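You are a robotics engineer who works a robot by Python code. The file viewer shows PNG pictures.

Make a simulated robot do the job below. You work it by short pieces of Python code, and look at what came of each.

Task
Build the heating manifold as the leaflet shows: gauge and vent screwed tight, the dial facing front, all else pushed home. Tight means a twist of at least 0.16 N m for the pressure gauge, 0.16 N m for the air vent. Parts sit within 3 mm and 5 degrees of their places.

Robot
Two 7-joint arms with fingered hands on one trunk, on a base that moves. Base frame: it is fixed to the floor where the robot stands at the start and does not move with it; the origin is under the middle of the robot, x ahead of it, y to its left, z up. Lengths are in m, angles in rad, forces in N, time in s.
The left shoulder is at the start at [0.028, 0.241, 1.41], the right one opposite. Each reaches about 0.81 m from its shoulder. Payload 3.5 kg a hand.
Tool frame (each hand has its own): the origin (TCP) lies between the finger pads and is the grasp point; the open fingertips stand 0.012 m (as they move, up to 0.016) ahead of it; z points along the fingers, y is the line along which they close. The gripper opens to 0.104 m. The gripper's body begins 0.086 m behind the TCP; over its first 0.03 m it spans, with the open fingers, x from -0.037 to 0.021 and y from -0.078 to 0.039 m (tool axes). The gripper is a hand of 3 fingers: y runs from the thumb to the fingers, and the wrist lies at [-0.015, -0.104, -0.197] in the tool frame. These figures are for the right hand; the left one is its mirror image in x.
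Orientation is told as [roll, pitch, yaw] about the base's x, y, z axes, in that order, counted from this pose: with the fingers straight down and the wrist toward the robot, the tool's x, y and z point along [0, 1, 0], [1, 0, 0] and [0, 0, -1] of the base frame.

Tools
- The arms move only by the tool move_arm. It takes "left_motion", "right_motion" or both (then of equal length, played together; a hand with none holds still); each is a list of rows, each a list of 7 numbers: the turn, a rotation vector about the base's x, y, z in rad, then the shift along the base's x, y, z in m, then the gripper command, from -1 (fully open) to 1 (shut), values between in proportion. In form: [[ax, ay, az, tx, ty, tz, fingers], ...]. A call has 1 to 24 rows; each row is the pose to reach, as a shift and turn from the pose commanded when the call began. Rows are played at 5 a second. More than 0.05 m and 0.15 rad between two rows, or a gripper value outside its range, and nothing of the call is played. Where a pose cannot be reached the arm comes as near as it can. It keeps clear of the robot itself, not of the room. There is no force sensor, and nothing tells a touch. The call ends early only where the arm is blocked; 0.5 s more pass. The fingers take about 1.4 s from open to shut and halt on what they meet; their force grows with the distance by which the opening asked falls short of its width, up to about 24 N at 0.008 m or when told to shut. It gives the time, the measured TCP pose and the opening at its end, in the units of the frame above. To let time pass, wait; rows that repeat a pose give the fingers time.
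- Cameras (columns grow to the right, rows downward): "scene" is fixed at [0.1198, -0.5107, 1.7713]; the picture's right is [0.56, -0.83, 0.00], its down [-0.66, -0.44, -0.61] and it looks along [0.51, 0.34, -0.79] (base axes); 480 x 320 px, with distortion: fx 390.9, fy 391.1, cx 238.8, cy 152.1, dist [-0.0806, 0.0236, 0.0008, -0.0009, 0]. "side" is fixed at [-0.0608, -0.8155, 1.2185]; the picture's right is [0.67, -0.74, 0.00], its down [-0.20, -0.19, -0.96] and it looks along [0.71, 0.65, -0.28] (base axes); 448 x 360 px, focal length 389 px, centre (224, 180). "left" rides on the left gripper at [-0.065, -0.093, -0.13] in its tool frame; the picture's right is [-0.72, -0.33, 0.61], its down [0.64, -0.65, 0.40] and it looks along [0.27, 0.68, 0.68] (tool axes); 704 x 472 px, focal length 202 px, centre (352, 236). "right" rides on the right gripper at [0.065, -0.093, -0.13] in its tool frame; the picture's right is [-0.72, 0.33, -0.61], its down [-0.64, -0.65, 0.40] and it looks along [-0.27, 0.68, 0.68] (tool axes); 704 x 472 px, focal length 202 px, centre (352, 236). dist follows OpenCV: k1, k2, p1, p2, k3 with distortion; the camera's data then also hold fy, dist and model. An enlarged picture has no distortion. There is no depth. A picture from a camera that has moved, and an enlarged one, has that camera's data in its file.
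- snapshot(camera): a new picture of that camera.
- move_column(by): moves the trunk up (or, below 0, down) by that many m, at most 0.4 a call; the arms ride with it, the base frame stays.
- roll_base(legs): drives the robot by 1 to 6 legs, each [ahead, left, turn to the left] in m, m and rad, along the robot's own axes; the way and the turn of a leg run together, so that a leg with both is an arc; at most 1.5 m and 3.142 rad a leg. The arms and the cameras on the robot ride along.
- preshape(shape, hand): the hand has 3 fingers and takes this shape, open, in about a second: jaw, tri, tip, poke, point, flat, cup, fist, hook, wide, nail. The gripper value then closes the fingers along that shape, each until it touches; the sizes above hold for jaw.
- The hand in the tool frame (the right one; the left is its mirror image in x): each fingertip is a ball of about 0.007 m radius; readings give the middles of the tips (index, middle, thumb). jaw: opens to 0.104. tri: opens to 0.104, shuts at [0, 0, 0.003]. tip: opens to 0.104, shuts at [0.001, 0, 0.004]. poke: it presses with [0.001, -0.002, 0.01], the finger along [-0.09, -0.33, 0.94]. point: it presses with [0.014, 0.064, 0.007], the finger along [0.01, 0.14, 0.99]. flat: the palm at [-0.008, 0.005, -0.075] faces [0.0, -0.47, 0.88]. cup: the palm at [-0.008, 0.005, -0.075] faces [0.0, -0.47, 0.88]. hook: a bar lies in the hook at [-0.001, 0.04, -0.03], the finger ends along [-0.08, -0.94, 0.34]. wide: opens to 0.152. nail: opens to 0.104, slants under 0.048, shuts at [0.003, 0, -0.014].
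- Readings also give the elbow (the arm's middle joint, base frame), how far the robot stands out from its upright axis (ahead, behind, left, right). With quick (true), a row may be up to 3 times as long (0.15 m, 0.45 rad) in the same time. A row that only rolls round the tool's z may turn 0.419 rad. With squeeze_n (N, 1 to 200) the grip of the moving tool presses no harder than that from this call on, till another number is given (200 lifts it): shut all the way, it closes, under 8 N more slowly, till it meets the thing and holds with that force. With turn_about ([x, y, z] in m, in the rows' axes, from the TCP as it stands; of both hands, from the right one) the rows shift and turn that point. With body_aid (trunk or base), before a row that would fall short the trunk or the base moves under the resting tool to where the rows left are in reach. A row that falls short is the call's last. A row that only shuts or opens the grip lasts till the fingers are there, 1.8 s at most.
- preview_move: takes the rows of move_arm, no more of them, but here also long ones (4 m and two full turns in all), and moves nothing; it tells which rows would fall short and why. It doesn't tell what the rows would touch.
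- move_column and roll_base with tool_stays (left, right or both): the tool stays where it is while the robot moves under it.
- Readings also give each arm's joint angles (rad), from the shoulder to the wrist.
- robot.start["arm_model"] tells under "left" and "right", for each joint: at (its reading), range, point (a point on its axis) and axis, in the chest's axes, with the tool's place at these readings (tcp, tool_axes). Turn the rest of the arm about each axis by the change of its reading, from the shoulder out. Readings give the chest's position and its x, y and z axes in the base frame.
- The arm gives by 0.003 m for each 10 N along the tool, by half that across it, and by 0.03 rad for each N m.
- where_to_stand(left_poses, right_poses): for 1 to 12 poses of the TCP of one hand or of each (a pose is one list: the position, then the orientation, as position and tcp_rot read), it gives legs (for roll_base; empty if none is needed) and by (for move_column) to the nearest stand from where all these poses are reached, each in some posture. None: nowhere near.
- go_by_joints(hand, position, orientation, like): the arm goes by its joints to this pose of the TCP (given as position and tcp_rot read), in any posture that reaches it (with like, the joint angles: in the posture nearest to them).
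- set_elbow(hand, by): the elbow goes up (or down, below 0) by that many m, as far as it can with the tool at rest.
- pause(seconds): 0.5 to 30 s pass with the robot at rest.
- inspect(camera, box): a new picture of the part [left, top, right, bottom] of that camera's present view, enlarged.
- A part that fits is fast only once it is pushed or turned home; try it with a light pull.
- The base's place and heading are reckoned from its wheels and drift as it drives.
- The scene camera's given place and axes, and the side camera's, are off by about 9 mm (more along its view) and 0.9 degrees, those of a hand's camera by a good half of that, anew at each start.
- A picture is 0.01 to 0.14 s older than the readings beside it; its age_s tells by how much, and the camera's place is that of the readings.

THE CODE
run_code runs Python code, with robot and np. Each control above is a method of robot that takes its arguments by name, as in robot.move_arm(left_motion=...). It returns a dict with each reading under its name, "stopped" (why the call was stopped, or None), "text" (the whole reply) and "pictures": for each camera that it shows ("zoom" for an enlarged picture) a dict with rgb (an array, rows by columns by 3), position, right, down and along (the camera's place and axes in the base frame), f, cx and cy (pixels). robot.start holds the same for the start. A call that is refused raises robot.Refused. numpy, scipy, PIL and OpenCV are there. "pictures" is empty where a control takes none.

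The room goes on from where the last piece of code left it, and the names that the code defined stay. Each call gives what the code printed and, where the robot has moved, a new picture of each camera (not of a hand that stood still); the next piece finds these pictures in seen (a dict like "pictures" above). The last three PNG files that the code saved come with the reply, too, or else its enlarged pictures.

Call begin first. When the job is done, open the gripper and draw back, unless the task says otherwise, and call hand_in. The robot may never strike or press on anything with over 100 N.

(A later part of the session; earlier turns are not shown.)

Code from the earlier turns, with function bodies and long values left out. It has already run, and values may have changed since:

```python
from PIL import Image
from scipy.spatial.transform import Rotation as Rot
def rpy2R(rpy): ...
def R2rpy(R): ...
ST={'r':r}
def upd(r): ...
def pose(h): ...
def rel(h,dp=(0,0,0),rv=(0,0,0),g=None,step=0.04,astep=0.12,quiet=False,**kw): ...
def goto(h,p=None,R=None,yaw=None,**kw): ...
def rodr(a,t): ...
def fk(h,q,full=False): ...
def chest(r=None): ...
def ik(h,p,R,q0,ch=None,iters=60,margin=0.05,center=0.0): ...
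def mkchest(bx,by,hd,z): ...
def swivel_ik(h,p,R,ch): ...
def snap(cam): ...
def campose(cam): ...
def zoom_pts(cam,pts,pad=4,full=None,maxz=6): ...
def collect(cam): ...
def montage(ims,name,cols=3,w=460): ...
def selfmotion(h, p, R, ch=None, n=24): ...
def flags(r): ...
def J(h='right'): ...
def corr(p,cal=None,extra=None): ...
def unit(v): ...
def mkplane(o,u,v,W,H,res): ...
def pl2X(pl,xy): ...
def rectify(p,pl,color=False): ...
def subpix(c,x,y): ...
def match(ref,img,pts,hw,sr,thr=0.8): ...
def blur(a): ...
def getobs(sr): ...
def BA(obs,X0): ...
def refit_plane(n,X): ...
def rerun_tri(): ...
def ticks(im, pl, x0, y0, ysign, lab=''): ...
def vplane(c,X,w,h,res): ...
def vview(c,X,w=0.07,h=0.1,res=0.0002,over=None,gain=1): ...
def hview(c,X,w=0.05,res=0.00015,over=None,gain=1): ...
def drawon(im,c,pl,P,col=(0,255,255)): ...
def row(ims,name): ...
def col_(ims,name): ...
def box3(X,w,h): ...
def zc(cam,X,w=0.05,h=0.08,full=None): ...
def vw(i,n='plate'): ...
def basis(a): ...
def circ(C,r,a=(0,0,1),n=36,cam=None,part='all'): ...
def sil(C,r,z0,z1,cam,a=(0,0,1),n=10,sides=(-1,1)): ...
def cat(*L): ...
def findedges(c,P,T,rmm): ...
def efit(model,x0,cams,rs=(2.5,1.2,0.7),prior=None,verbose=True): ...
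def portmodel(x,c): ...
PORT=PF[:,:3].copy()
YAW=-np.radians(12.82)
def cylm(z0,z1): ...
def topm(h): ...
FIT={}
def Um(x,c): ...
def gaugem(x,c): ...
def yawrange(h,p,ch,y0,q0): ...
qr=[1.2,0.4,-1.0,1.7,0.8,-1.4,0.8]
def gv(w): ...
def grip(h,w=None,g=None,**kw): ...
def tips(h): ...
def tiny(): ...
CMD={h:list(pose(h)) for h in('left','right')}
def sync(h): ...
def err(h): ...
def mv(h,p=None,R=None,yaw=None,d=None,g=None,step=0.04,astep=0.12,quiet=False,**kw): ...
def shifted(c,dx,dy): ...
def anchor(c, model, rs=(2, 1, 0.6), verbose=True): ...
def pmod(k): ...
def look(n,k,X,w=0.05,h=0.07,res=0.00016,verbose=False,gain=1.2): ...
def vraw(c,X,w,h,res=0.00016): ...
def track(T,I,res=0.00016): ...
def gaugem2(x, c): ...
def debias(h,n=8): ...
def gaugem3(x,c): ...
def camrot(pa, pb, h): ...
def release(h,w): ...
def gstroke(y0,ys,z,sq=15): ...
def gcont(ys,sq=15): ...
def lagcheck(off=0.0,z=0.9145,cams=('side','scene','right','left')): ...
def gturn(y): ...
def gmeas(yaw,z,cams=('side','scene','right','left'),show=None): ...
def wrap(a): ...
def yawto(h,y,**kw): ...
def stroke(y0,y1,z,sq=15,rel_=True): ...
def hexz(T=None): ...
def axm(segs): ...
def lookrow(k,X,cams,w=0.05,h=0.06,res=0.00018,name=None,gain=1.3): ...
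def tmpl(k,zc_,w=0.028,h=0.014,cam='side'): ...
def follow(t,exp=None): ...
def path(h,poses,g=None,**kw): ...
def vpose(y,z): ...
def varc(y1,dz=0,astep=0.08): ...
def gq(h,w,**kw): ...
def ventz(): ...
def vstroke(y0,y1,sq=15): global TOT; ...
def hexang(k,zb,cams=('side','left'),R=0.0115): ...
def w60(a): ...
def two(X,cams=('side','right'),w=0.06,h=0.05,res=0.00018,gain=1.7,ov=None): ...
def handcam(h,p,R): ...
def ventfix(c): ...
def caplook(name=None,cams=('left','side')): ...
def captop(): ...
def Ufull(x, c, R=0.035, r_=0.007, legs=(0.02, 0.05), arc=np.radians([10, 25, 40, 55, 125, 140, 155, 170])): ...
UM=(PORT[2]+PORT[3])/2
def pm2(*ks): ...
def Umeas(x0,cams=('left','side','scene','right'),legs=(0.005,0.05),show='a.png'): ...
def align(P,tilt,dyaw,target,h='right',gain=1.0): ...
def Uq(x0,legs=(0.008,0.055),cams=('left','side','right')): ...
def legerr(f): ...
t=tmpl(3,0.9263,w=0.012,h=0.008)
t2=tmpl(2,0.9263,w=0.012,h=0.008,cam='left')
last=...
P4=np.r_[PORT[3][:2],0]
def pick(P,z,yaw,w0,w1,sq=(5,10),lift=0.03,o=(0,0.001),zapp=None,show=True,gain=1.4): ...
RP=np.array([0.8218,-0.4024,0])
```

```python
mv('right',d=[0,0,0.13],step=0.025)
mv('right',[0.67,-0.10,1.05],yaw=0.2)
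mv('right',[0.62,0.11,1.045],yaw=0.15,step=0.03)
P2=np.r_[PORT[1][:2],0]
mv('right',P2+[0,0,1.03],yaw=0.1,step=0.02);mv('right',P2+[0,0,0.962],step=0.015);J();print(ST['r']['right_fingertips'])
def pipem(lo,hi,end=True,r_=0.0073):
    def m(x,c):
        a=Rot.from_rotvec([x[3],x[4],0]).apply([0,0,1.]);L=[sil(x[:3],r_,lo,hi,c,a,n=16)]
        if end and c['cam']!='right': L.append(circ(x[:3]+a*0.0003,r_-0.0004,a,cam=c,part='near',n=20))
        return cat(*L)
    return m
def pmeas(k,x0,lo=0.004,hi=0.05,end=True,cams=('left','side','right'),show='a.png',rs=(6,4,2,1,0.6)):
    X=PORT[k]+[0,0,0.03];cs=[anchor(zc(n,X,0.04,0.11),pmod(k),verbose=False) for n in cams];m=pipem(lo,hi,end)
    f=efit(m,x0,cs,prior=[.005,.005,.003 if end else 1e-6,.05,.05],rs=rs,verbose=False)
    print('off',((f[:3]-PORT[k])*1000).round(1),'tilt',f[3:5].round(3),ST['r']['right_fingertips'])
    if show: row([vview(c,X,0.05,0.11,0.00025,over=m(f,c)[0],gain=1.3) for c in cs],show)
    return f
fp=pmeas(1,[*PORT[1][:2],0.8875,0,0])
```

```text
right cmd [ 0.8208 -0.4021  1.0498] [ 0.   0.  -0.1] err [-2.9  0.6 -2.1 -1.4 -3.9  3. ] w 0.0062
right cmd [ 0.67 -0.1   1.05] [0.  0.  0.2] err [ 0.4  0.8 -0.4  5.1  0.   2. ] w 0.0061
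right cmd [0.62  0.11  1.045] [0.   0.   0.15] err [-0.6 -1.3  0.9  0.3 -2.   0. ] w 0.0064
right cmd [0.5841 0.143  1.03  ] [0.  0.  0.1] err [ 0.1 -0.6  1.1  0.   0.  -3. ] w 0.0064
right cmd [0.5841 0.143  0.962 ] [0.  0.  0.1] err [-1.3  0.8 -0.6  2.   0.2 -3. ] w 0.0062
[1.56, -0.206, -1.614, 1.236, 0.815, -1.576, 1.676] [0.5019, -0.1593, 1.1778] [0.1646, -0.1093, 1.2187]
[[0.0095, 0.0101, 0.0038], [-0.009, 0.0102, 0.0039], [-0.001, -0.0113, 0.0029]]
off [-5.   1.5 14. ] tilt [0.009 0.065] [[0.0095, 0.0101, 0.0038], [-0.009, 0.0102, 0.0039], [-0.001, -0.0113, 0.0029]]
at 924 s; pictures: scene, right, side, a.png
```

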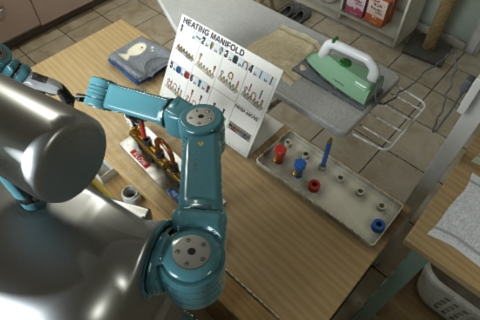

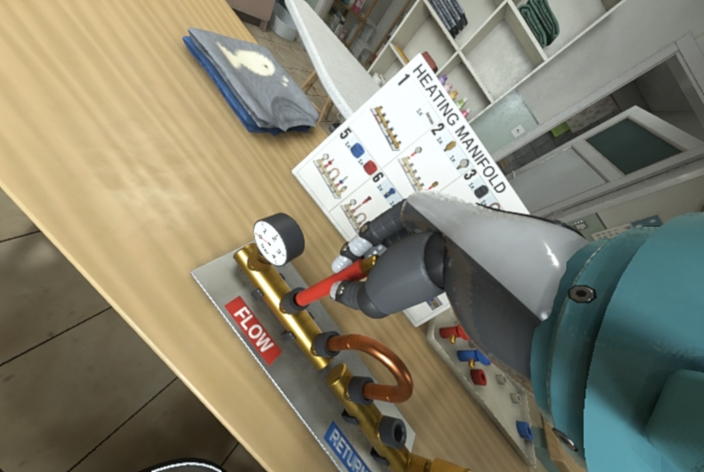

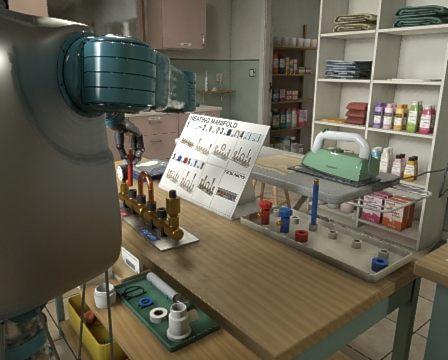

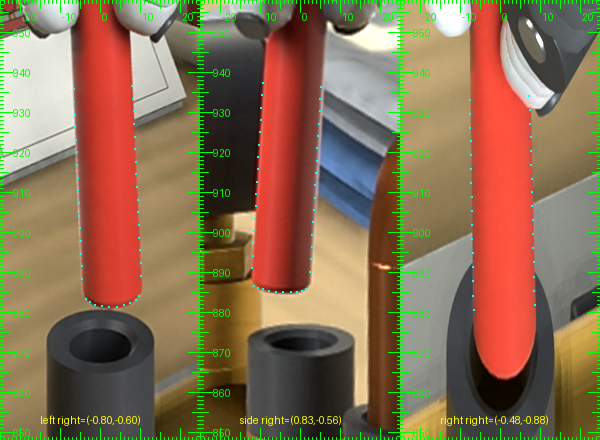

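```python
def servo_in(k,fp,hover=0.003,depth=0.004,tol=0.7,n=6):
    for i in range(n):
        tl=fp[3:5]*(np.abs(fp[3:5])>0.01)
        align(fp[:3],tl,0,PORT[k]+[0,0,hover]);fp=pmeas(k,[*(PORT[k]+[0,0,hover]),0,0],lo=0.008,show=None)
        if np.linalg.norm(fp[:2]-PORT[k][:2])<tol/1000 and np.abs(fp[3:5]).max()<0.03:
            mv('right',d=PORT[k]-fp[:3]-[0,0,depth],step=0.003);return fp,True
    return fp,False
fp,ok=servo_in(1,fp);print(ok)
ZT=CMD['right'][0][2]-(PORT[1][2]-0.004)
fp=pmeas(1,[*(PORT[1]-[0,0,0.004]),0,0],lo=0.015,hi=0.055,end=False);print(ZT)
```

```text
right cmd [0.5842 0.1415 0.9512] [-0.007 -0.065  0.1  ] err [-1.1  0.5  2.4 -1.3 -2.1 -2.3] w 0.0065
off [ 0.8 -1.4  4.5] tilt [-0.008 -0.016] [[0.0095, 0.0101, 0.0038], [-0.0083, 0.0098, 0.0039], [0.0003, -0.011, 0.003]]
right cmd [0.5846 0.1429 0.9497] [-0.005 -0.049  0.1  ] err [-1.9 -1.6  2.4  1.5 -6.1 -2.1] w 0.0065
off [ 0.8 -0.9  3.3] tilt [-0.016 -0.011] [[0.0095, 0.0101, 0.0038], [-0.0083, 0.0098, 0.0039], [0.0003, -0.011, 0.003]]
right cmd [0.5846 0.1426 0.9494] [ 0.012 -0.039  0.099] err [-1.2 -1.  -0.5 -1.4 -6.2 -3.5] w 0.0065
off [-0.   0.2  2. ] tilt [-0.003  0.   ] [[0.0095, 0.0101, 0.0038], [-0.0083, 0.0098, 0.0039], [0.0003, -0.011, 0.003]]
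right cmd [0.5847 0.1423 0.9434] [ 0.012 -0.039  0.099] err [-0.1 -0.3  0.1 -1.4 -6.2 -3.5] w 0.0065
True
off [ 0.2  0.1 -4. ] tilt [-0.011  0.003] [[0.0095, 0.0101, 0.0038], [-0.0083, 0.0098, 0.0039], [0.0003, -0.011, 0.003]]
0.07433170739989359
at 928 s; pictures: scene, right, side, a.png
```

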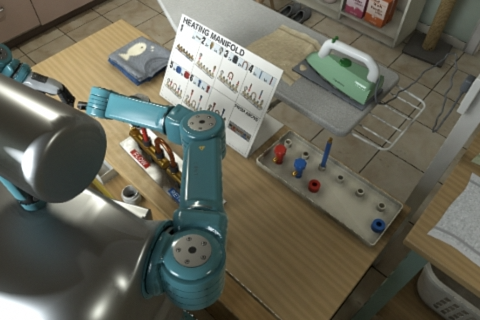

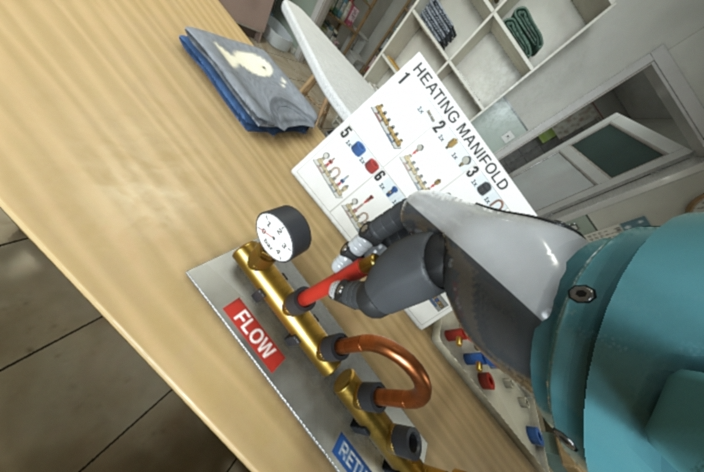

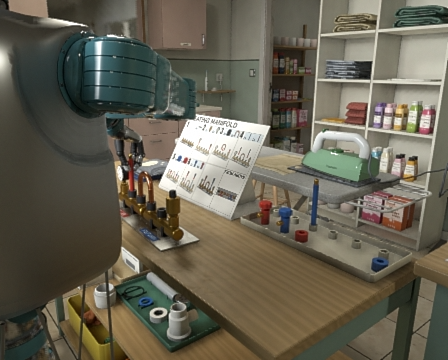

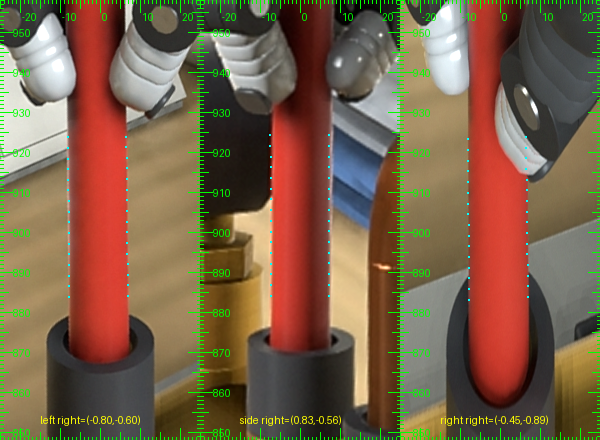

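```python
def push_home(t,nmax=12,step=0.002,stop=2.0,sq=18,extra=3,pull=True):
    for i in range(nmax):
        mv('right',d=[0,0,-step],step=0.001,quiet=True);r_=follow(t)
        if r_[1]-(CMD['right'][0][2]-t['z0'])*1000>stop: break
    last=r_[1]/1000
    if sq: gq('right',0.0,squeeze_n=sq)
    for i in range(extra):
        mv('right',d=[0,0,-0.0012],step=0.0006,quiet=True);r_=follow(t,last);last=r_[1]/1000
    print(ST['r']['right_fingertips']);return last
def pulltest(t,last,target=-2.0):
    for i in range(8):
        ez=err('right')[2];d=min(0.004,max(0.001,(ez-target)/1000*0.7))
        mv('right',d=[0,0,d],step=0.001,quiet=True);r_=follow(t,last)
        if r_[1]-last*1000>1.0: print('LOOSE');return False
        if err('right')[2]<target: return True
    return None
t=tmpl(1,0.9665,w=0.012,h=0.012,cam='left');Image.fromarray(t['T']).save('t.png')
last=push_home(t)
fp=pmeas(1,[*(PORT[1]-[0,0,0.02]),0,0],lo=0.028,hi=0.058,end=False)
```

```text
hand dz -2.0  part dx -0.1 dz -2.2  q 0.97 [-1.5  0.7 -0.2 -1.4 -6.2 -3.5]
   hand dz -4.0  part dx 0.1 dz -4.6  q 0.98 [-1.7  1.  -0.8 -1.4 -6.2 -3.5]
   hand dz -6.0  part dx 1.2 dz -6.2  q 0.97 [-1.2  0.3  0.9 -1.4 -6.2 -3.5]
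   hand dz -8.0  part dx 0.8 dz -8.2  q 0.97 [-1.5  0.1  0.4 -1.4 -6.2 -3.5]
   hand dz -10.0  part dx 0.8 dz -10.1  q 0.89 [-1.3 -0.1 -1.2 -1.4 -6.2 -3.5]
   hand dz -12.0  part dx -0.6 dz -13.1  q 0.90 [-0.2 -0.   0.7 -3.3 -6.4 -3.5]
   hand dz -14.0  part dx 0.3 dz -15.0  q 0.96 [-1.9  0.4  0.1 -3.3 -6.4 -3.5]
   hand dz -16.0  part dx -0.1 dz -16.3  q 0.96 [ 0.2  1.2  0.1 -0.6 -4.1 -3.4]
   hand dz -18.0  part dx -0.2 dz -17.7  q 0.95 [-0.2  0.2  0.9 -1.1 -9.2 -1.5]
   hand dz -20.0  part dx -0.1 dz -17.9  q 0.94 [-0.3  0.3  2.5 -1.2 -8.2 -4.5]
   hand dz -21.2  part dx 0.0 dz -17.9  q 0.94 [-0.7  0.3  3.7 -1.1 -9.2 -6.5]
   hand dz -22.4  part dx 0.0 dz -17.9  q 0.94 [-0.1 -0.4  4.6  1.5 -4.9 -4.3]
   hand dz -23.6  part dx 0.0 dz -17.8  q 0.94 [ 0.  -0.6  5.8  6.5 -4.4 -4.1]
[[0.0103, 0.0092, 0.0042], [-0.0088, 0.0084, 0.0039], [-0.0004, -0.0104, 0.0027]]
off [  0.3  -0.3 -20. ] tilt [-0.018  0.002] [[0.0103, 0.0092, 0.0042], [-0.0088, 0.0084, 0.0039], [-0.0004, -0.0104, 0.0027]]
at 938 s; pictures: scene, right, side, t.png, a.png
```

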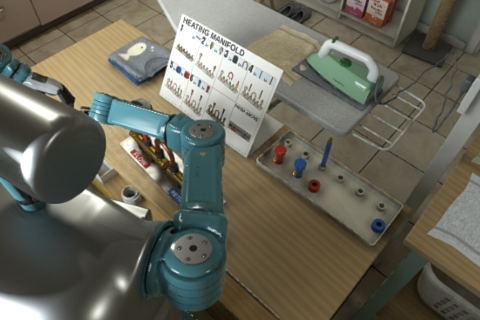

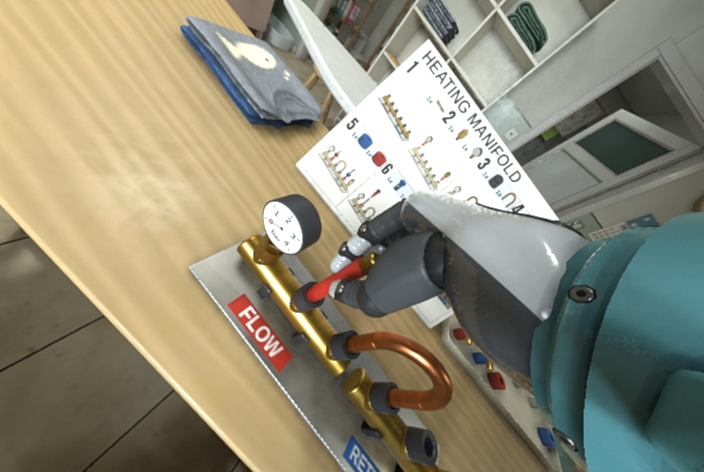

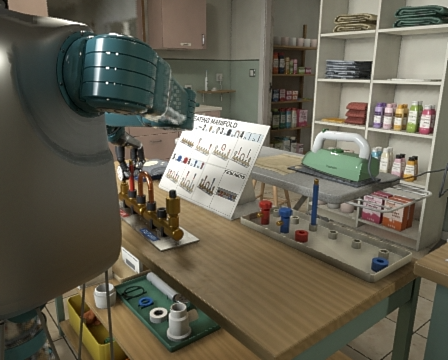

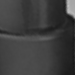

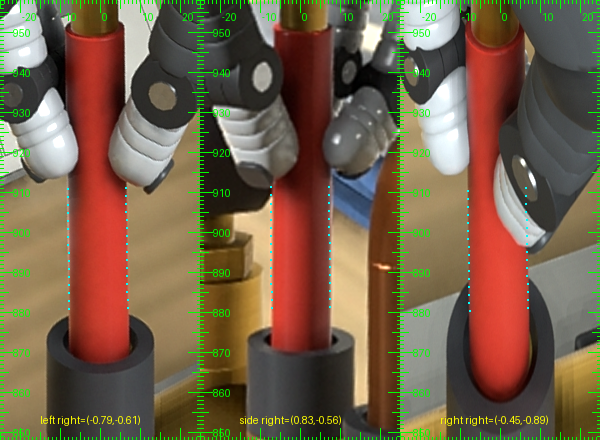

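```python
print('fast',pulltest(t,last))
mv('right',d=[0,0,-0.004],step=0.001,quiet=True);mv('right',d=[0,0,0.0015],step=0.001,quiet=True)
grip('right',0.034)
mv('right',d=[0,0,0.10],step=0.015);mv('right',[0.65,0.0,1.05],yaw=0.3)
def pipetop(k,L,cams=('left','side','scene')):
    X=PORT[k]+[0,0,L/2];cs=[anchor(zc(n,X,0.04,L+0.06),pmod(k),verbose=False) for n in cams]
    def m(x,c):
        a=Rot.from_rotvec([x[3],x[4],0]).apply([0,0,1.]);return cat(sil(x[:3],0.0073,-L+0.012,-0.003,c,a,n=24),circ(x[:3],0.0072,a,cam=c,part='near',n=20),sil(x[:3],0.006,0.003,0.012,c,a,n=5))
    f=efit(m,[*PORT[k][:2],PORT[k][2]+L,0,0],cs,prior=[.003,.003,.003,.05,.05],rs=(3,2,1,0.6));print('shoulder off',((f[:3]-PORT[k])*1000).round(1),'tilt',f[3:5].round(3))
    return f,row([vview(c,X+[0,0,0.005],0.04,L+0.045,0.0003,over=m(f,c)[0],gain=1.2) for c in cs],None)
RED,im=pipetop(1,0.0765);im.save('b.png')
mv('right',[0.78,-0.3,1.05],yaw=0.0)
pick([0.8320,-0.3381],0.895,-0.1,0.032,0.02,zapp=0.99,lift=0.04)
```

```text
hand dz -19.6  part dx 0.7 dz -17.8  q 0.95 [-0.5 -0.6  2.1  5.   0.5 -3.2]
   hand dz -16.8  part dx 1.3 dz -17.9  q 0.96 [-0.6 -0.2 -0.1  2.9  1.3 -3.3]
   hand dz -15.4  part dx 1.3 dz -17.9  q 0.96 [-0.7 -0.3 -1.2 -0.2  3.  -3.4]
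   hand dz -14.4  part dx 1.3 dz -17.9  q 0.95 [-0.5 -0.2 -2.1 -0.2  3.  -3.4]
fast True
right grip 0.0344 [[0.0091, 0.0243, 0.0041], [-0.0098, 0.0245, 0.0042], [0.0006, -0.0246, 0.0019]] [0.5839, 0.1416, 0.9266] [0.013, -0.04, 0.096] [] None
right cmd [0.5847 0.1423 1.0265] [ 0.012 -0.039  0.099] err [-0.1 -0.9  0.2  1.1 -0.9 -3.3] w 0.0348
right cmd [0.65 0.   1.05] [0.  0.  0.3] err [-2.   1.   0.4  2.8 -2.3  0. ] w 0.0348
fit [ 0.5841  0.1431  0.9515 -0.0052  0.0005] n 204 / 204 med mm 0.13 inl 0.82
shoulder off [-0.1  0.1 78.4] tilt [-0.005  0.001]
right cmd [ 0.78 -0.3   1.05] [0. 0. 0.] err [-0.3 -0.2  1.5  3.  -1.   2. ] w 0.0348
right cmd [ 0.8312 -0.3377  0.895 ] [ 0.   0.  -0.1] err [-2.2 -0.1  0.4  1.1  0.9  2. ] w 0.0334
right grip 0.0071 [[0.0095, 0.0118, 0.0036], [-0.0091, 0.0109, 0.0042], [0.0003, -0.0109, 0.0027]] [0.8291, -0.3379, 0.8953] [0.002, 0.001, -0.098] [] None
right grip 0.006 [[0.0086, 0.0103, 0.0038], [-0.0091, 0.0109, 0.0042], [0.0008, -0.0111, 0.0027]] [0.8292, -0.3379, 0.8953] [0.001, 0.001, -0.098] [] None
right cmd [ 0.8312 -0.3377  0.935 ] [ 0.   0.  -0.1] err [-1.1  0.9 -0.7  1.1  0.9 -0. ] w 0.0048
[[0.0086, 0.0103, 0.0038], [-0.0094, 0.01, 0.0034], [0.0007, -0.0097, 0.0035]]
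at 959 s; pictures: scene, right, side, b.png, a.png
```

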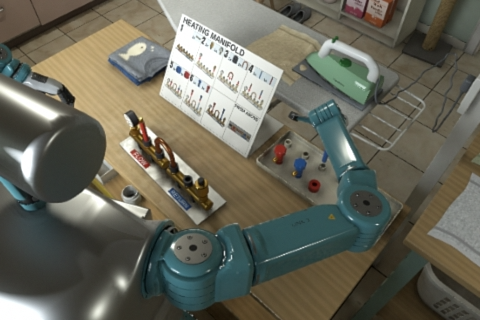

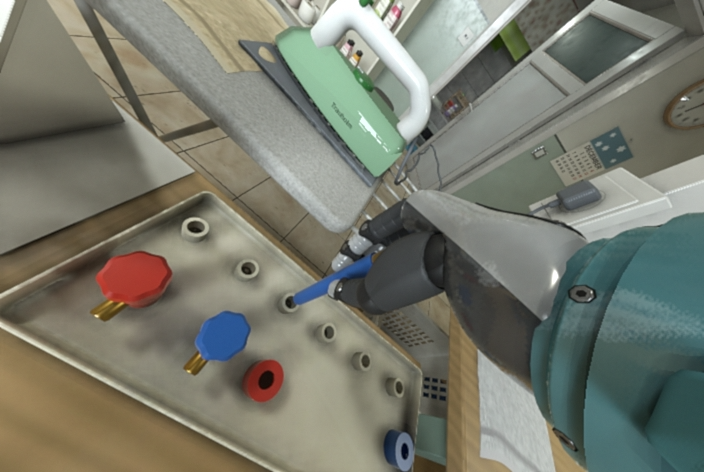

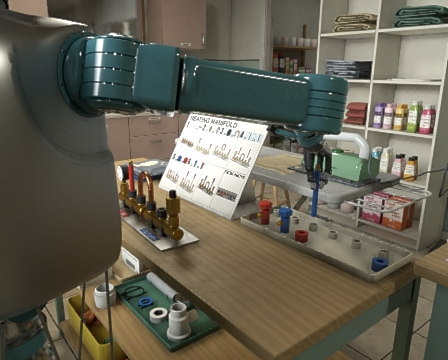

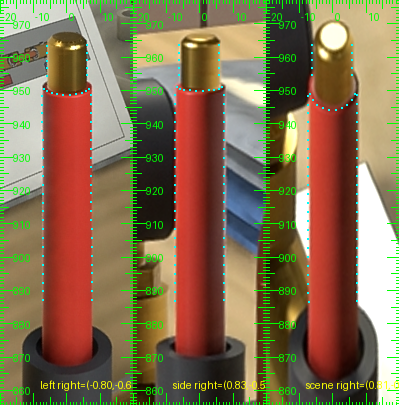

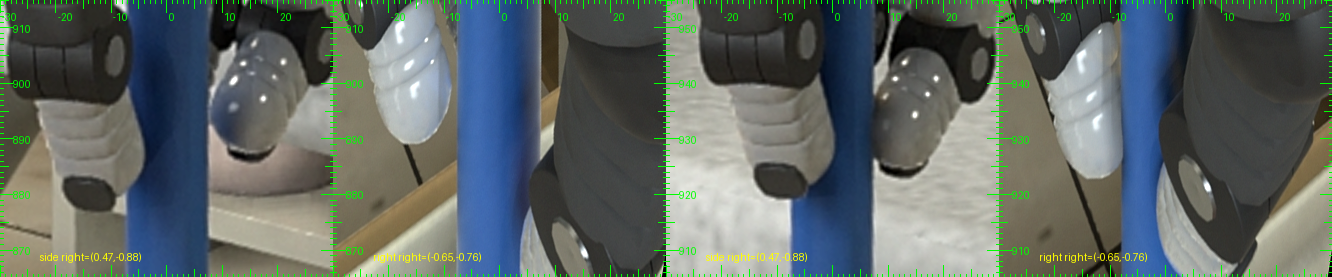

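```python
mv('right',d=[0,0,0.125],step=0.025)
mv('right',[0.63,-0.10,1.06],yaw=0.1)
P5=np.r_[PORT[4][:2],0]
mv('right',P5+[0,0,1.045],yaw=0.0,step=0.02);mv('right',P5+[0,0,0.977],step=0.015);J()
fp=pmeas(4,[*PORT[4][:2],0.887,0,0],hi=0.06)
```

```text
right cmd [ 0.8312 -0.3377  1.06  ] [ 0.   0.  -0.1] err [-1.7 -0.4 -0.9  2.1  0.8  2. ] w 0.0047
right cmd [ 0.63 -0.1   1.06] [0.  0.  0.1] err [-3.2  0.5  0.6  3.3 -2.7 -5. ] w 0.0043
right cmd [ 0.5398 -0.0522  1.045 ] [0. 0. 0.] err [-1.3 -1.7 -0.6 -5.   2.   1. ] w 0.0043
right cmd [ 0.5398 -0.0522  0.977 ] [0. 0. 0.] err [-1.2 -1.5  0.6  1.  -5.   2. ] w 0.0042
[1.815, 0.319, -1.827, 2.178, 1.009, -1.698, 2.182] [0.558, -0.3087, 1.244] [0.1654, -0.1079, 1.2168]
off [-1.3  0.2 14.8] tilt [0.002 0.018] [[0.0086, 0.0103, 0.0038], [-0.0094, 0.01, 0.0034], [0.0007, -0.0097, 0.0035]]
at 966 s; pictures: scene, right, side, a.png
```

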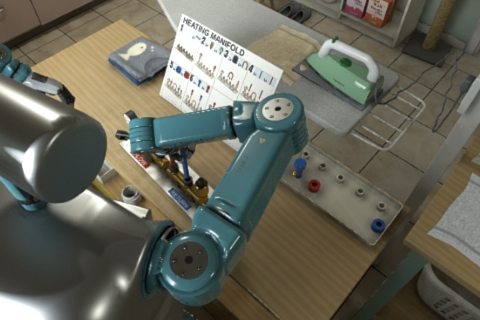

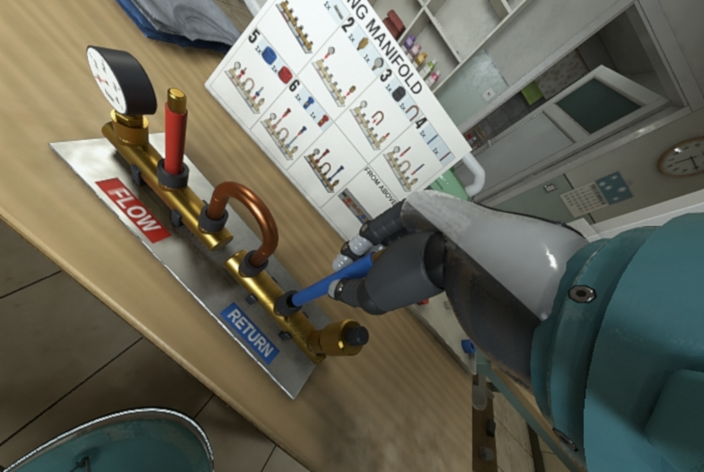

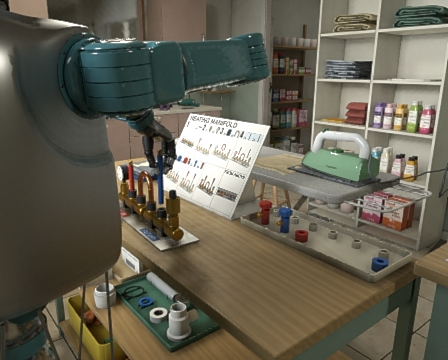

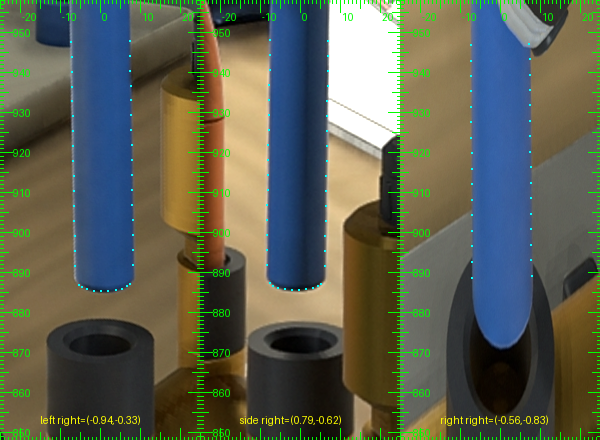

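```python
fp,ok=servo_in(4,fp);print(ok)
fp=pmeas(4,[*(PORT[4]-[0,0,0.004]),0,0],lo=0.015,hi=0.06,end=False,show=None)
if ok and np.linalg.norm(fp[:2]-PORT[4][:2])<0.0012:
    t=tmpl(4,0.998,w=0.012,h=0.012,cam='left');Image.fromarray(t['T']).save('t.png')
    last=push_home(t)
fp=pmeas(4,[*(PORT[4]-[0,0,0.02]),0,0],lo=0.028,hi=0.07,end=False)
```

```text
right cmd [ 0.5394 -0.0524  0.9652] [ 0.    -0.018  0.   ] err [-0.9  0.7 -0.2 -4.   0.8  1.9] w 0.0047
off [0.1 0.6 2.2] tilt [0.002 0.001] [[0.0087, 0.0101, 0.0038], [-0.0094, 0.01, 0.0034], [0.0001, -0.0115, 0.0027]]
right cmd [ 0.5393 -0.053   0.959 ] [ 0.    -0.018  0.   ] err [-1.  -0.1 -0.  -4.   2.8  1.9] w 0.0059
True
off [ 0.1  0.4 -4. ] tilt [ 0.007 -0.003] [[0.0094, 0.01, 0.0029], [-0.0094, 0.01, 0.0034], [0.0001, -0.0115, 0.0027]]
   hand dz -2.0  part dx -0.0 dz -1.9  q 0.96 [-0.9 -0.7 -0.5 -4.   2.8  1.9]
   hand dz -4.0  part dx -0.4 dz -4.1  q 0.97 [-1.4  1.3 -0.3 -3.   2.8  2. ]
   hand dz -6.0  part dx -0.3 dz -5.6  q 0.96 [-2.  -0.5  0.2 -3.   2.8  2. ]
   hand dz -8.0  part dx -0.0 dz -8.5  q 0.96 [-1.7  0.6  0.1 -4.   2.8  1.9]
   hand dz -10.0  part dx 0.0 dz -11.1  q 0.94 [-1.1 -0.5 -0.3 -4.   2.8  1.9]
   hand dz -12.0  part dx -1.2 dz -12.4  q 0.94 [ 0.1 -0.2 -0.3 -4.   2.8  1.9]
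   hand dz -14.0  part dx -0.4 dz -15.2  q 0.88 [-1.2 -0.6 -0.2 -4.   2.8  1.9]
   hand dz -16.0  part dx -0.5 dz -16.1  q 0.86 [-0.9  0.2  0.2 -4.   2.8  1.9]
   hand dz -18.0  part dx -0.1 dz -18.6  q 0.84 [-0.8 -0.3 -0.  -4.   2.8  1.9]
   hand dz -20.0  part dx -0.6 dz -18.6  q 0.86 [-0.5 -0.1  1.6 -4.  -2.3  3.9]
   hand dz -22.0  part dx -0.6 dz -18.5  q 0.87 [-0.4  0.2  3.9 -4.  -2.3  3.9]
   hand dz -23.2  part dx -0.8 dz -18.6  q 0.86 [ 0.4 -0.2  3.2 -2.  -4.2  2. ]
   hand dz -24.4  part dx -0.8 dz -18.6  q 0.87 [ 0.4 -0.2  4.4 -2.  -4.2  2. ]
   hand dz -25.6  part dx -0.8 dz -18.5  q 0.86 [ 0.4 -0.2  5.5  0.  -6.2  0. ]
[[0.0101, 0.0099, 0.0026], [-0.0089, 0.0098, 0.0028], [-0.0002, -0.01, 0.0028]]
off [ -0.2  -0.  -20. ] tilt [-0.002  0.005] [[0.0101, 0.0099, 0.0026], [-0.0089, 0.0098, 0.0028], [-0.0002, -0.01, 0.0028]]
at 978 s; pictures: scene, right, side, t.png, a.png
```

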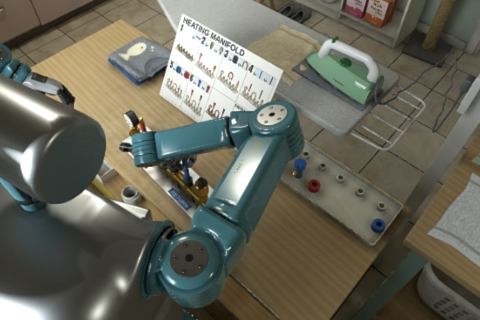

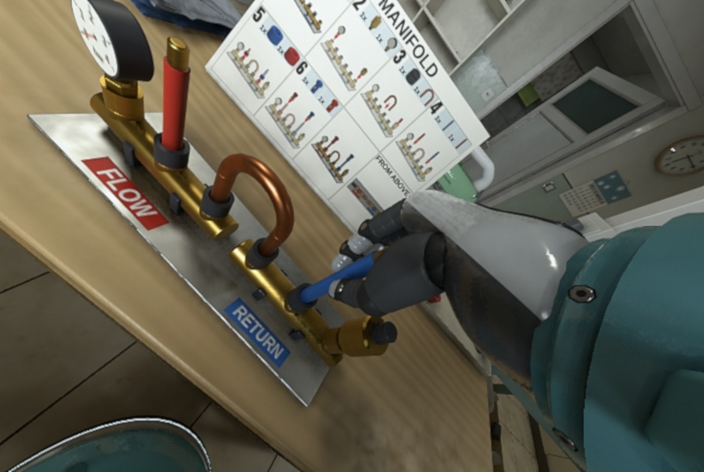

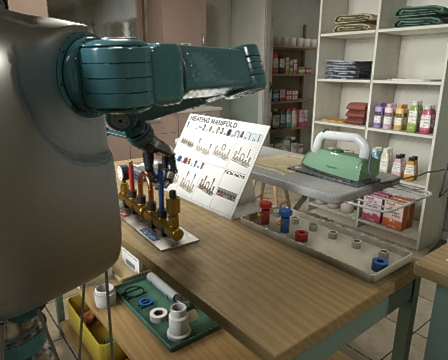

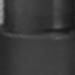

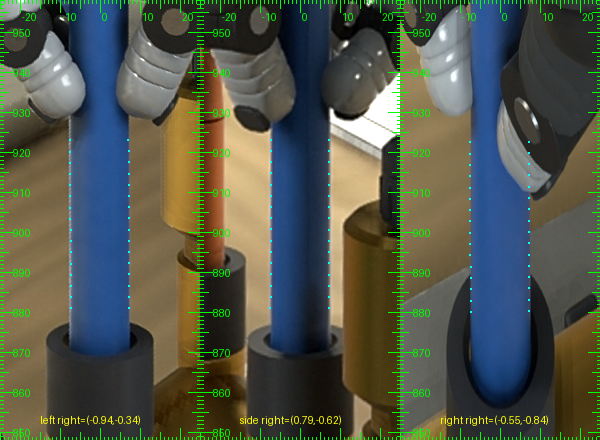

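```python
print('fast',pulltest(t,last))
mv('right',d=[0,0,-0.004],step=0.001,quiet=True);mv('right',d=[0,0,0.0015],step=0.001,quiet=True)
grip('right',0.034)
mv('right',d=[0,0,0.11],step=0.015);mv('right',[0.68,-0.2,1.05],yaw=0.1)
BLUE,im=pipetop(4,0.1084);im.save('b.png')
debias('right',3)
RC=np.r_[FIT['redcollar'][:2],0]
mv('right',RC+[0,0,0.98],yaw=-0.1,g=gv(0.05));mv('right',RC+[0,0,0.89],step=0.025)
cs=[zc(n,RC+[0,0,0.815],0.04,0.03) for n in('right','side')]
f=efit(topm(0.017),FIT['redcollar'],cs,prior=[.003,.003,.001,.001]);RC=np.r_[f[:2],0]
row([vview(c,RC+[0,0,0.82],0.05,0.06,0.00014,over=topm(0.017)(f,c)[0],gain=1.7) for c in cs],'a.png')
```

```text
hand dz -21.6  part dx -0.7 dz -18.6  q 0.85 [ 0.2 -0.3  1.8 -2.  -1.2  1. ]
   hand dz -19.0  part dx -0.6 dz -18.5  q 0.88 [ 0.1 -0.4 -0.5 -3.  -0.2  1.9]
   hand dz -17.9  part dx -0.4 dz -18.4  q 0.85 [-0.  -0.6 -1.3 -3.   1.8  1.9]
   hand dz -16.9  part dx -0.3 dz -18.4  q 0.85 [-0.6  0.9 -0.8 -5.   1.8 -0.1]
   hand dz -15.9  part dx -0.4 dz -18.5  q 0.87 [-0.6  0.8 -1.7 -5.   1.8  1.9]
   hand dz -14.9  part dx -0.5 dz -18.3  q 0.85 [-0.2  0.8 -2.5 -5.   1.8  1.9]
fast True
right grip 0.0347 [[0.009, 0.0245, 0.0046], [-0.0089, 0.0246, 0.0041], [-0.0006, -0.025, 0.0021]] [0.5384, -0.0542, 0.941] [0.0, -0.016, 0.002] [] None
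right cmd [ 0.5393 -0.053   1.0516] [ 0.    -0.018  0.   ] err [-0.8 -0.4 -0.1 -2.  -1.2  1. ] w 0.0347
right cmd [ 0.68 -0.2   1.05] [0.  0.  0.1] err [-2.   0.9  1.8  3.1 -0.7  0. ] w 0.0347
fit [ 0.5398 -0.0522  0.9819 -0.0019  0.002 ] n 202 / 204 med mm 0.14 inl 0.76
shoulder off [  0.1  -0.  108.8] tilt [-0.002  0.002]
right bias [-1.1 -0.1  0.1 -1.3 -0.4  1. ]
right cmd [ 0.7539 -0.3488  0.98  ] [ 0.   0.  -0.1] err [-0.9  0.6  0.8  1.1  0.9  1. ] w 0.0493
right cmd [ 0.7539 -0.3488  0.89  ] [ 0.   0.  -0.1] err [-2.6 -0.2  0.8 -0.1 -1.   1. ] w 0.0493
fit [ 0.754  -0.3485  0.8255  0.0171] n 74 / 76 med mm 0.09 inl 0.88
at 991 s; pictures: scene, right, side, b.png, a.png
```

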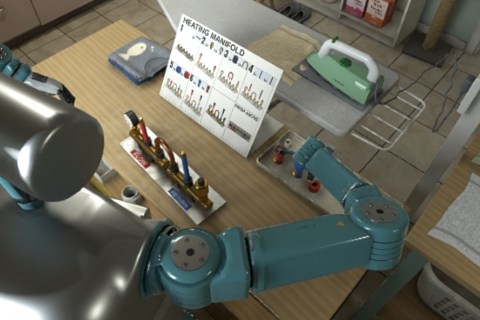

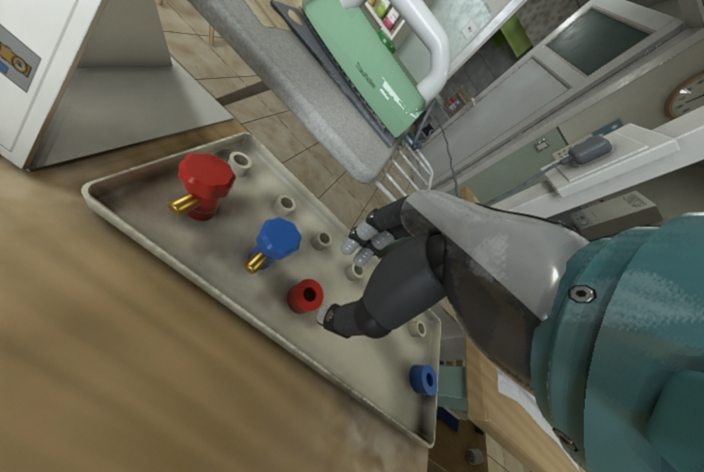

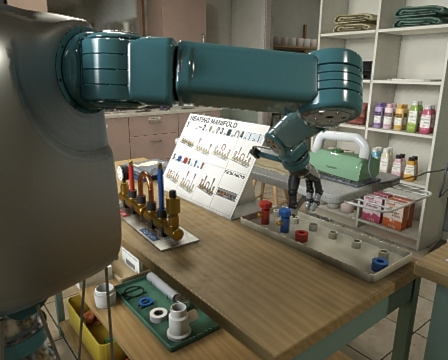

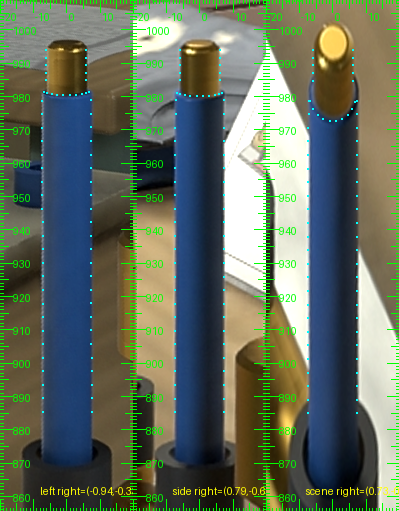

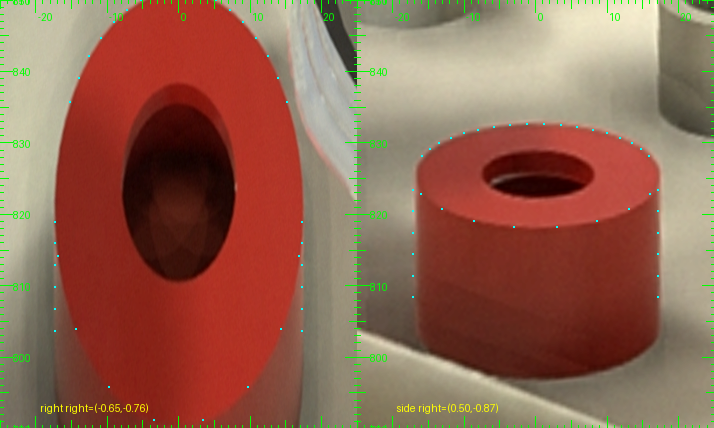

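```python
pick(RC,0.8215,-0.1,0.05,0.041,sq=(5,8),zapp=0.86,lift=0.03,gain=1.6)
mv('right',d=[0,0,0.17],step=0.03)
mv('right',[0.68,-0.08,1.04],yaw=0.2)
mv('right',[0.62,0.11,1.03],yaw=0.15,step=0.03)
mv('right',P2+[0,0,1.02],yaw=0.1,step=0.02);mv('right',P2+[0,0,0.992],step=0.012);J();print(ST['r']['right_fingertips'])
def pipefix(k,sh,lo=0.885,hi=None):
    B=np.r_[sh[:2],0]
    return lambda c: cat(pmod(k)(c),sil(B,0.0073,lo,hi or sh[2]-0.02,c,n=14))
def colm(x,c):
    # x: centre of the collar's top face, tilts
    a=Rot.from_rotvec([x[3],x[4],0]).apply([0,0,1.]);L=[circ(x[:3],0.0171,a,n=40),circ(x[:3],0.0079,a,cam=c,part='near',n=16)]
    if c['cam']!='right': L.append(circ(x[:3]-a*0.02,0.0171,a,cam=c,part='near',n=24))
    return cat(*L)
def cmeas(k,sh,x0,cams=('left','side','right'),show='a.png',hi=None,rs=(4,3,2,1,0.6)):
    X=np.r_[PORT[k][:2],(x0[2]+0.86)/2];cs=[anchor(zc(n,X,0.04,x0[2]-0.86+0.03),pipefix(k,sh,hi=hi) if hi!=0 else pmod(k),verbose=False) for n in cams]
    f=efit(colm,x0,cs,prior=[.005,.005,.003,.05,.05],rs=rs,verbose=False)
    print('off',((f[:2]-sh[:2])*1000).round(1),'top z %.4f'%f[2],'tilt',f[3:5].round(3),err('right').round(1),ST['r']['right_fingertips'])
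    if show: row([vview(c,np.r_[sh[:2],f[2]-0.015],0.06,0.07,0.00017,over=colm(f,c)[0],gain=1.3) for c in cs],show)
    return f
fc=cmeas(1,RED,[*RED[:2],0.996,0,0],show='b.png')
```

```text
right cmd [ 0.7526 -0.3493  0.8216] [ 0.   0.  -0.1] err [ 1.1 -0.1 -0.9  0.9 -1.1  1. ] w 0.0493
right grip 0.0274 [[0.0082, 0.0224, 0.0039], [-0.009, 0.0199, 0.0043], [-0.0001, -0.023, 0.0028]] [0.7537, -0.3495, 0.8211] [0.0, -0.001, -0.099] [] None
right grip 0.0276 [[0.0089, 0.0205, 0.0045], [-0.0078, 0.0191, 0.0045], [-0.0002, -0.0221, 0.004]] [0.7537, -0.3496, 0.8208] [0.0, -0.001, -0.099] [] None
right cmd [ 0.7526 -0.3493  0.8516] [ 0.   0.  -0.1] err [ 0.5 -0.7 -0.1  0.9 -1.1  1. ] w 0.0266
[[0.0089, 0.0205, 0.0045], [-0.0078, 0.0191, 0.0045], [-0.0002, -0.0221, 0.004]]
right cmd [ 0.7526 -0.3493  1.0216] [ 0.   0.  -0.1] err [-0.4 -0.4  1.7 -0.1 -1.   1. ] w 0.0264
right cmd [ 0.68 -0.08  1.04] [0.  0.  0.2] err [-0.3  0.9  0.3  5.5 -2.  -5. ] w 0.0264
right cmd [0.62 0.11 1.03] [0.   0.   0.15] err [ 2.2  0.5 -0.3  0.7  2.1 -0. ] w 0.0264
right cmd [0.5841 0.143  1.02  ] [0.  0.  0.1] err [ 0.5  0.3 -0.3  0.9  1.1  4. ] w 0.0264
right cmd [0.5841 0.143  0.992 ] [0.  0.  0.1] err [-0.4 -0.3 -1.3 -0.2  2.  -5. ] w 0.0264
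[1.648, -0.206, -1.634, 1.241, 0.913, -1.569, 1.679] [0.5027, -0.1615, 1.2062] [0.1634, -0.1095, 1.2229]
[[0.0089, 0.0205, 0.0045], [-0.0078, 0.0191, 0.0045], [-0.0002, -0.0221, 0.004]]
off [-0.9  1.2] top z 0.9968 tilt [-0.016  0.027] [-0.4 -0.3 -1.3 -0.2  2.  -5. ] [[0.0089, 0.0205, 0.0045], [-0.0078, 0.0191, 0.0045], [-0.0002, -0.0221, 0.004]]
at 1009 s; pictures: scene, right, side, a.png, b.png
```

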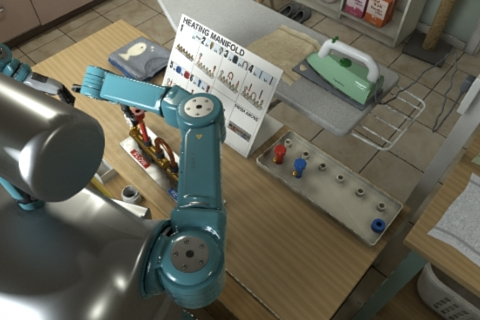

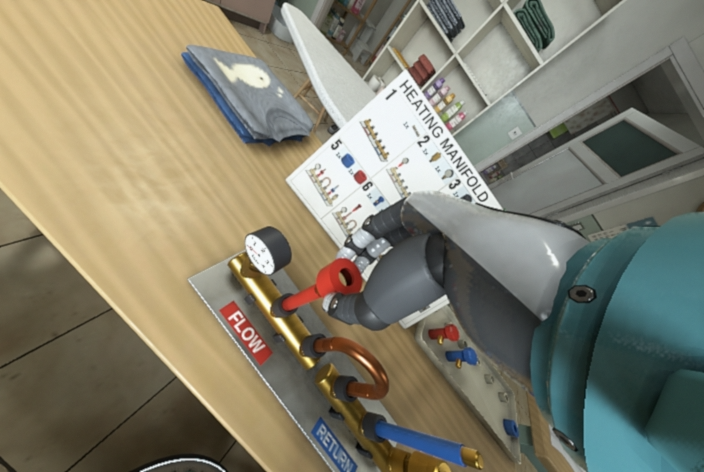

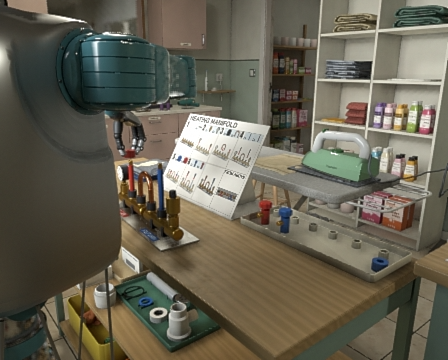

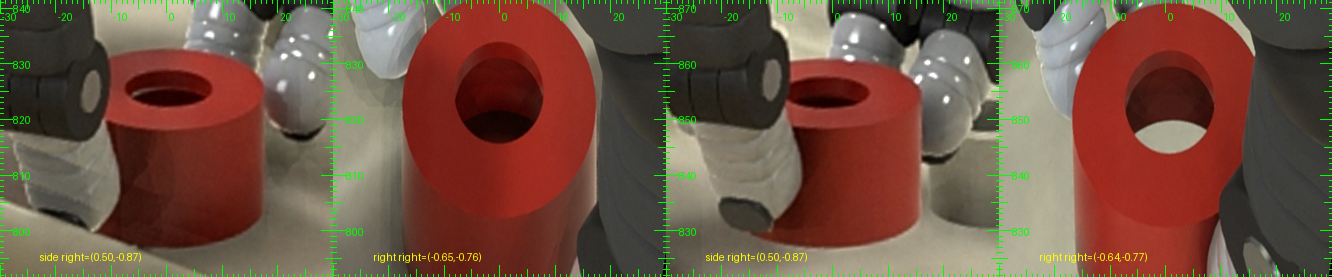

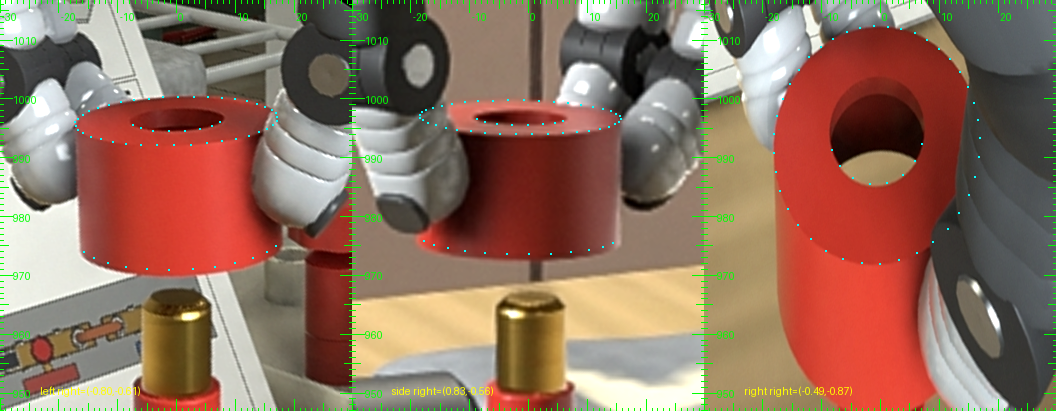

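```python
def colm(x,c):
    a=Rot.from_rotvec([x[3],x[4],0]).apply([0,0,1.]);L=[circ(x[:3],0.0171,a,n=40),circ(x[:3],0.0079,a,cam=c,part='near',n=16)]
    if c['cam']!='right': L.append(circ(x[:3]-a*0.021,0.0171,a,cam=c,part='near',n=24))
    return cat(*L)
align(fc[:3],fc[3:5],0,[*RED[:2],0.990])
mv('right',d=[0,0,-0.016],step=0.004)
fc=cmeas(1,RED,[*RED[:2],0.974,0,0],show=None,hi=0.925)
mv('right',d=[*(RED[:2]-fc[:2]),0.9575-fc[2]],step=0.003)
fc=cmeas(1,RED,[*RED[:2],0.9575,0,0],show='a.png',hi=0.915)
```

```text
right cmd [0.5852 0.1418 0.9852] [ 0.013 -0.029  0.1  ] err [ 0.5  0.5  0.   0.8  2.8 -3.8] w 0.0265
right cmd [0.5852 0.1418 0.9692] [ 0.013 -0.029  0.1  ] err [ 0.8 -0.2  1.3  2.8  3.  -3.7] w 0.0265
off [1.1 0.3] top z 0.9745 tilt [-0.008 -0.003] [ 0.8 -0.2  1.3  2.8  3.  -3.7] [[0.0089, 0.0205, 0.0045], [-0.0094, 0.0184, 0.0036], [-0.0002, -0.0221, 0.004]]
right cmd [0.5841 0.1415 0.9522] [ 0.013 -0.029  0.1  ] err [ 0.8 -0.  -0.4  2.8  3.  -3.7] w 0.0265
off [-1. -0.] top z 0.9568 tilt [-0.009 -0.003] [ 0.8 -0.  -0.4  2.8  3.  -3.7] [[0.0089, 0.0205, 0.0045], [-0.0094, 0.0184, 0.0036], [-0.0002, -0.0221, 0.004]]
at 1013 s; pictures: scene, right, side, a.png
```

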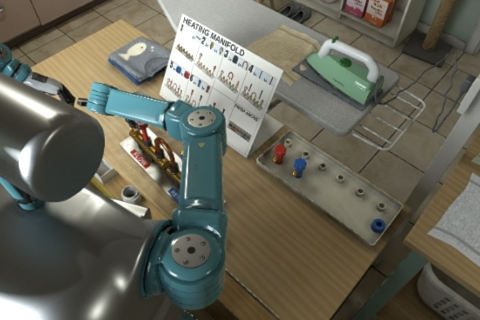

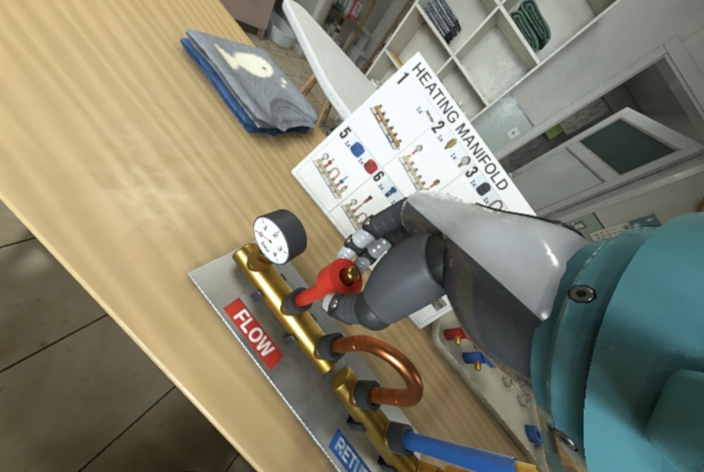

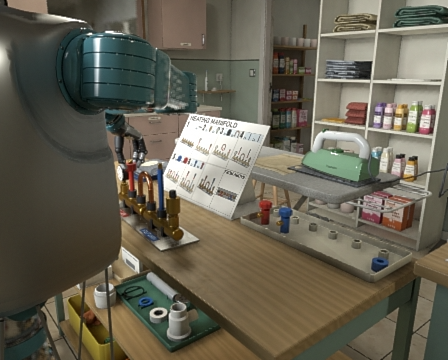

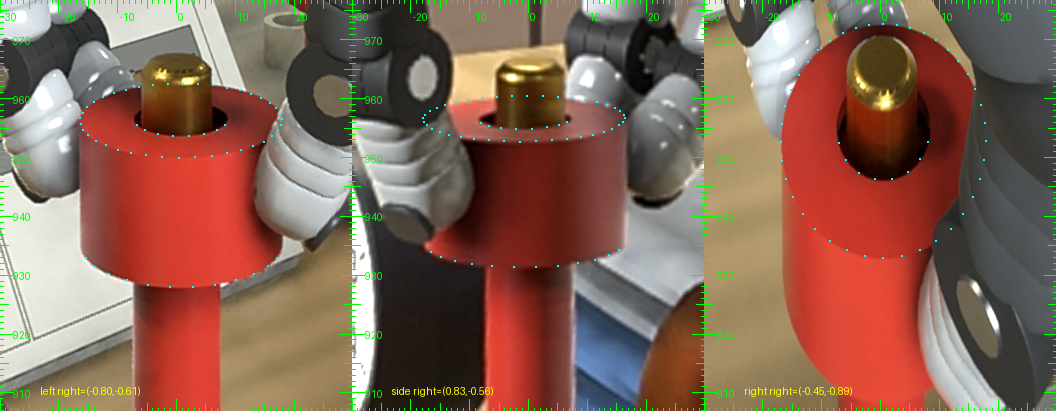

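```python
def slide(k,sh,fc,zs,hi=0):
    for z in zs:
        mv('right',d=[*(0.8*(sh[:2]-fc[:2])),z-fc[2]],step=0.0025,quiet=True)
        fc=cmeas(k,sh,[*sh[:2],z,0,0],show='a.png',hi=hi)
        if fc[2]-z>0.002: print('HUNG');break
    return fc
mv('right',d=[0.0008,0,0],quiet=True);fc=cmeas(1,RED,[*RED[:2],0.957,0,0],show=None,hi=0.915)
fc=slide(1,RED,fc,[0.951,0.94,0.925,0.912])
c=zc('left',RED[:3]+[0,0,0.0],0.1,0.12);vview(c,RED[:3],0.14,0.14,0.0003,gain=1.3).save('b.png')
```

```text
off [-1.  -0.6] top z 0.9568 tilt [ 0.013 -0.002] [ 0.1 -0.  -0.4  2.8  3.  -3.7] [[0.0089, 0.0205, 0.0045], [-0.0094, 0.0184, 0.0036], [0.0001, -0.0231, 0.003]]
off [ 0.7 -0.6] top z 0.9513 tilt [ 0.011 -0.006] [ 0.3  0.5  0.3  2.8  3.  -3.7] [[0.0089, 0.0205, 0.0045], [-0.0094, 0.0184, 0.0036], [0.0001, -0.0231, 0.003]]
off [-0.1  0.3] top z 0.9398 tilt [ 0.014 -0.007] [-0.2 -0.  -0.4  2.8  3.  -3.7] [[0.0089, 0.0205, 0.0045], [-0.0094, 0.0184, 0.0036], [-0.0008, -0.0229, 0.003]]
off [-0.1  0.4] top z 0.9248 tilt [ 0.017 -0.008] [-0.9  0.3 -0.7  2.8  3.  -3.7] [[0.0089, 0.0205, 0.0045], [-0.0094, 0.0184, 0.0036], [-0.0003, -0.0236, 0.0021]]
off [-0.2  0.2] top z 0.9113 tilt [ 0.016 -0.009] [-0.3  0.4 -0.7  2.8  3.  -3.7] [[0.0089, 0.0205, 0.0045], [-0.0094, 0.0184, 0.0036], [-0.0003, -0.0236, 0.0021]]
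at 1019 s; pictures: scene, right, side, a.png, b.png
```

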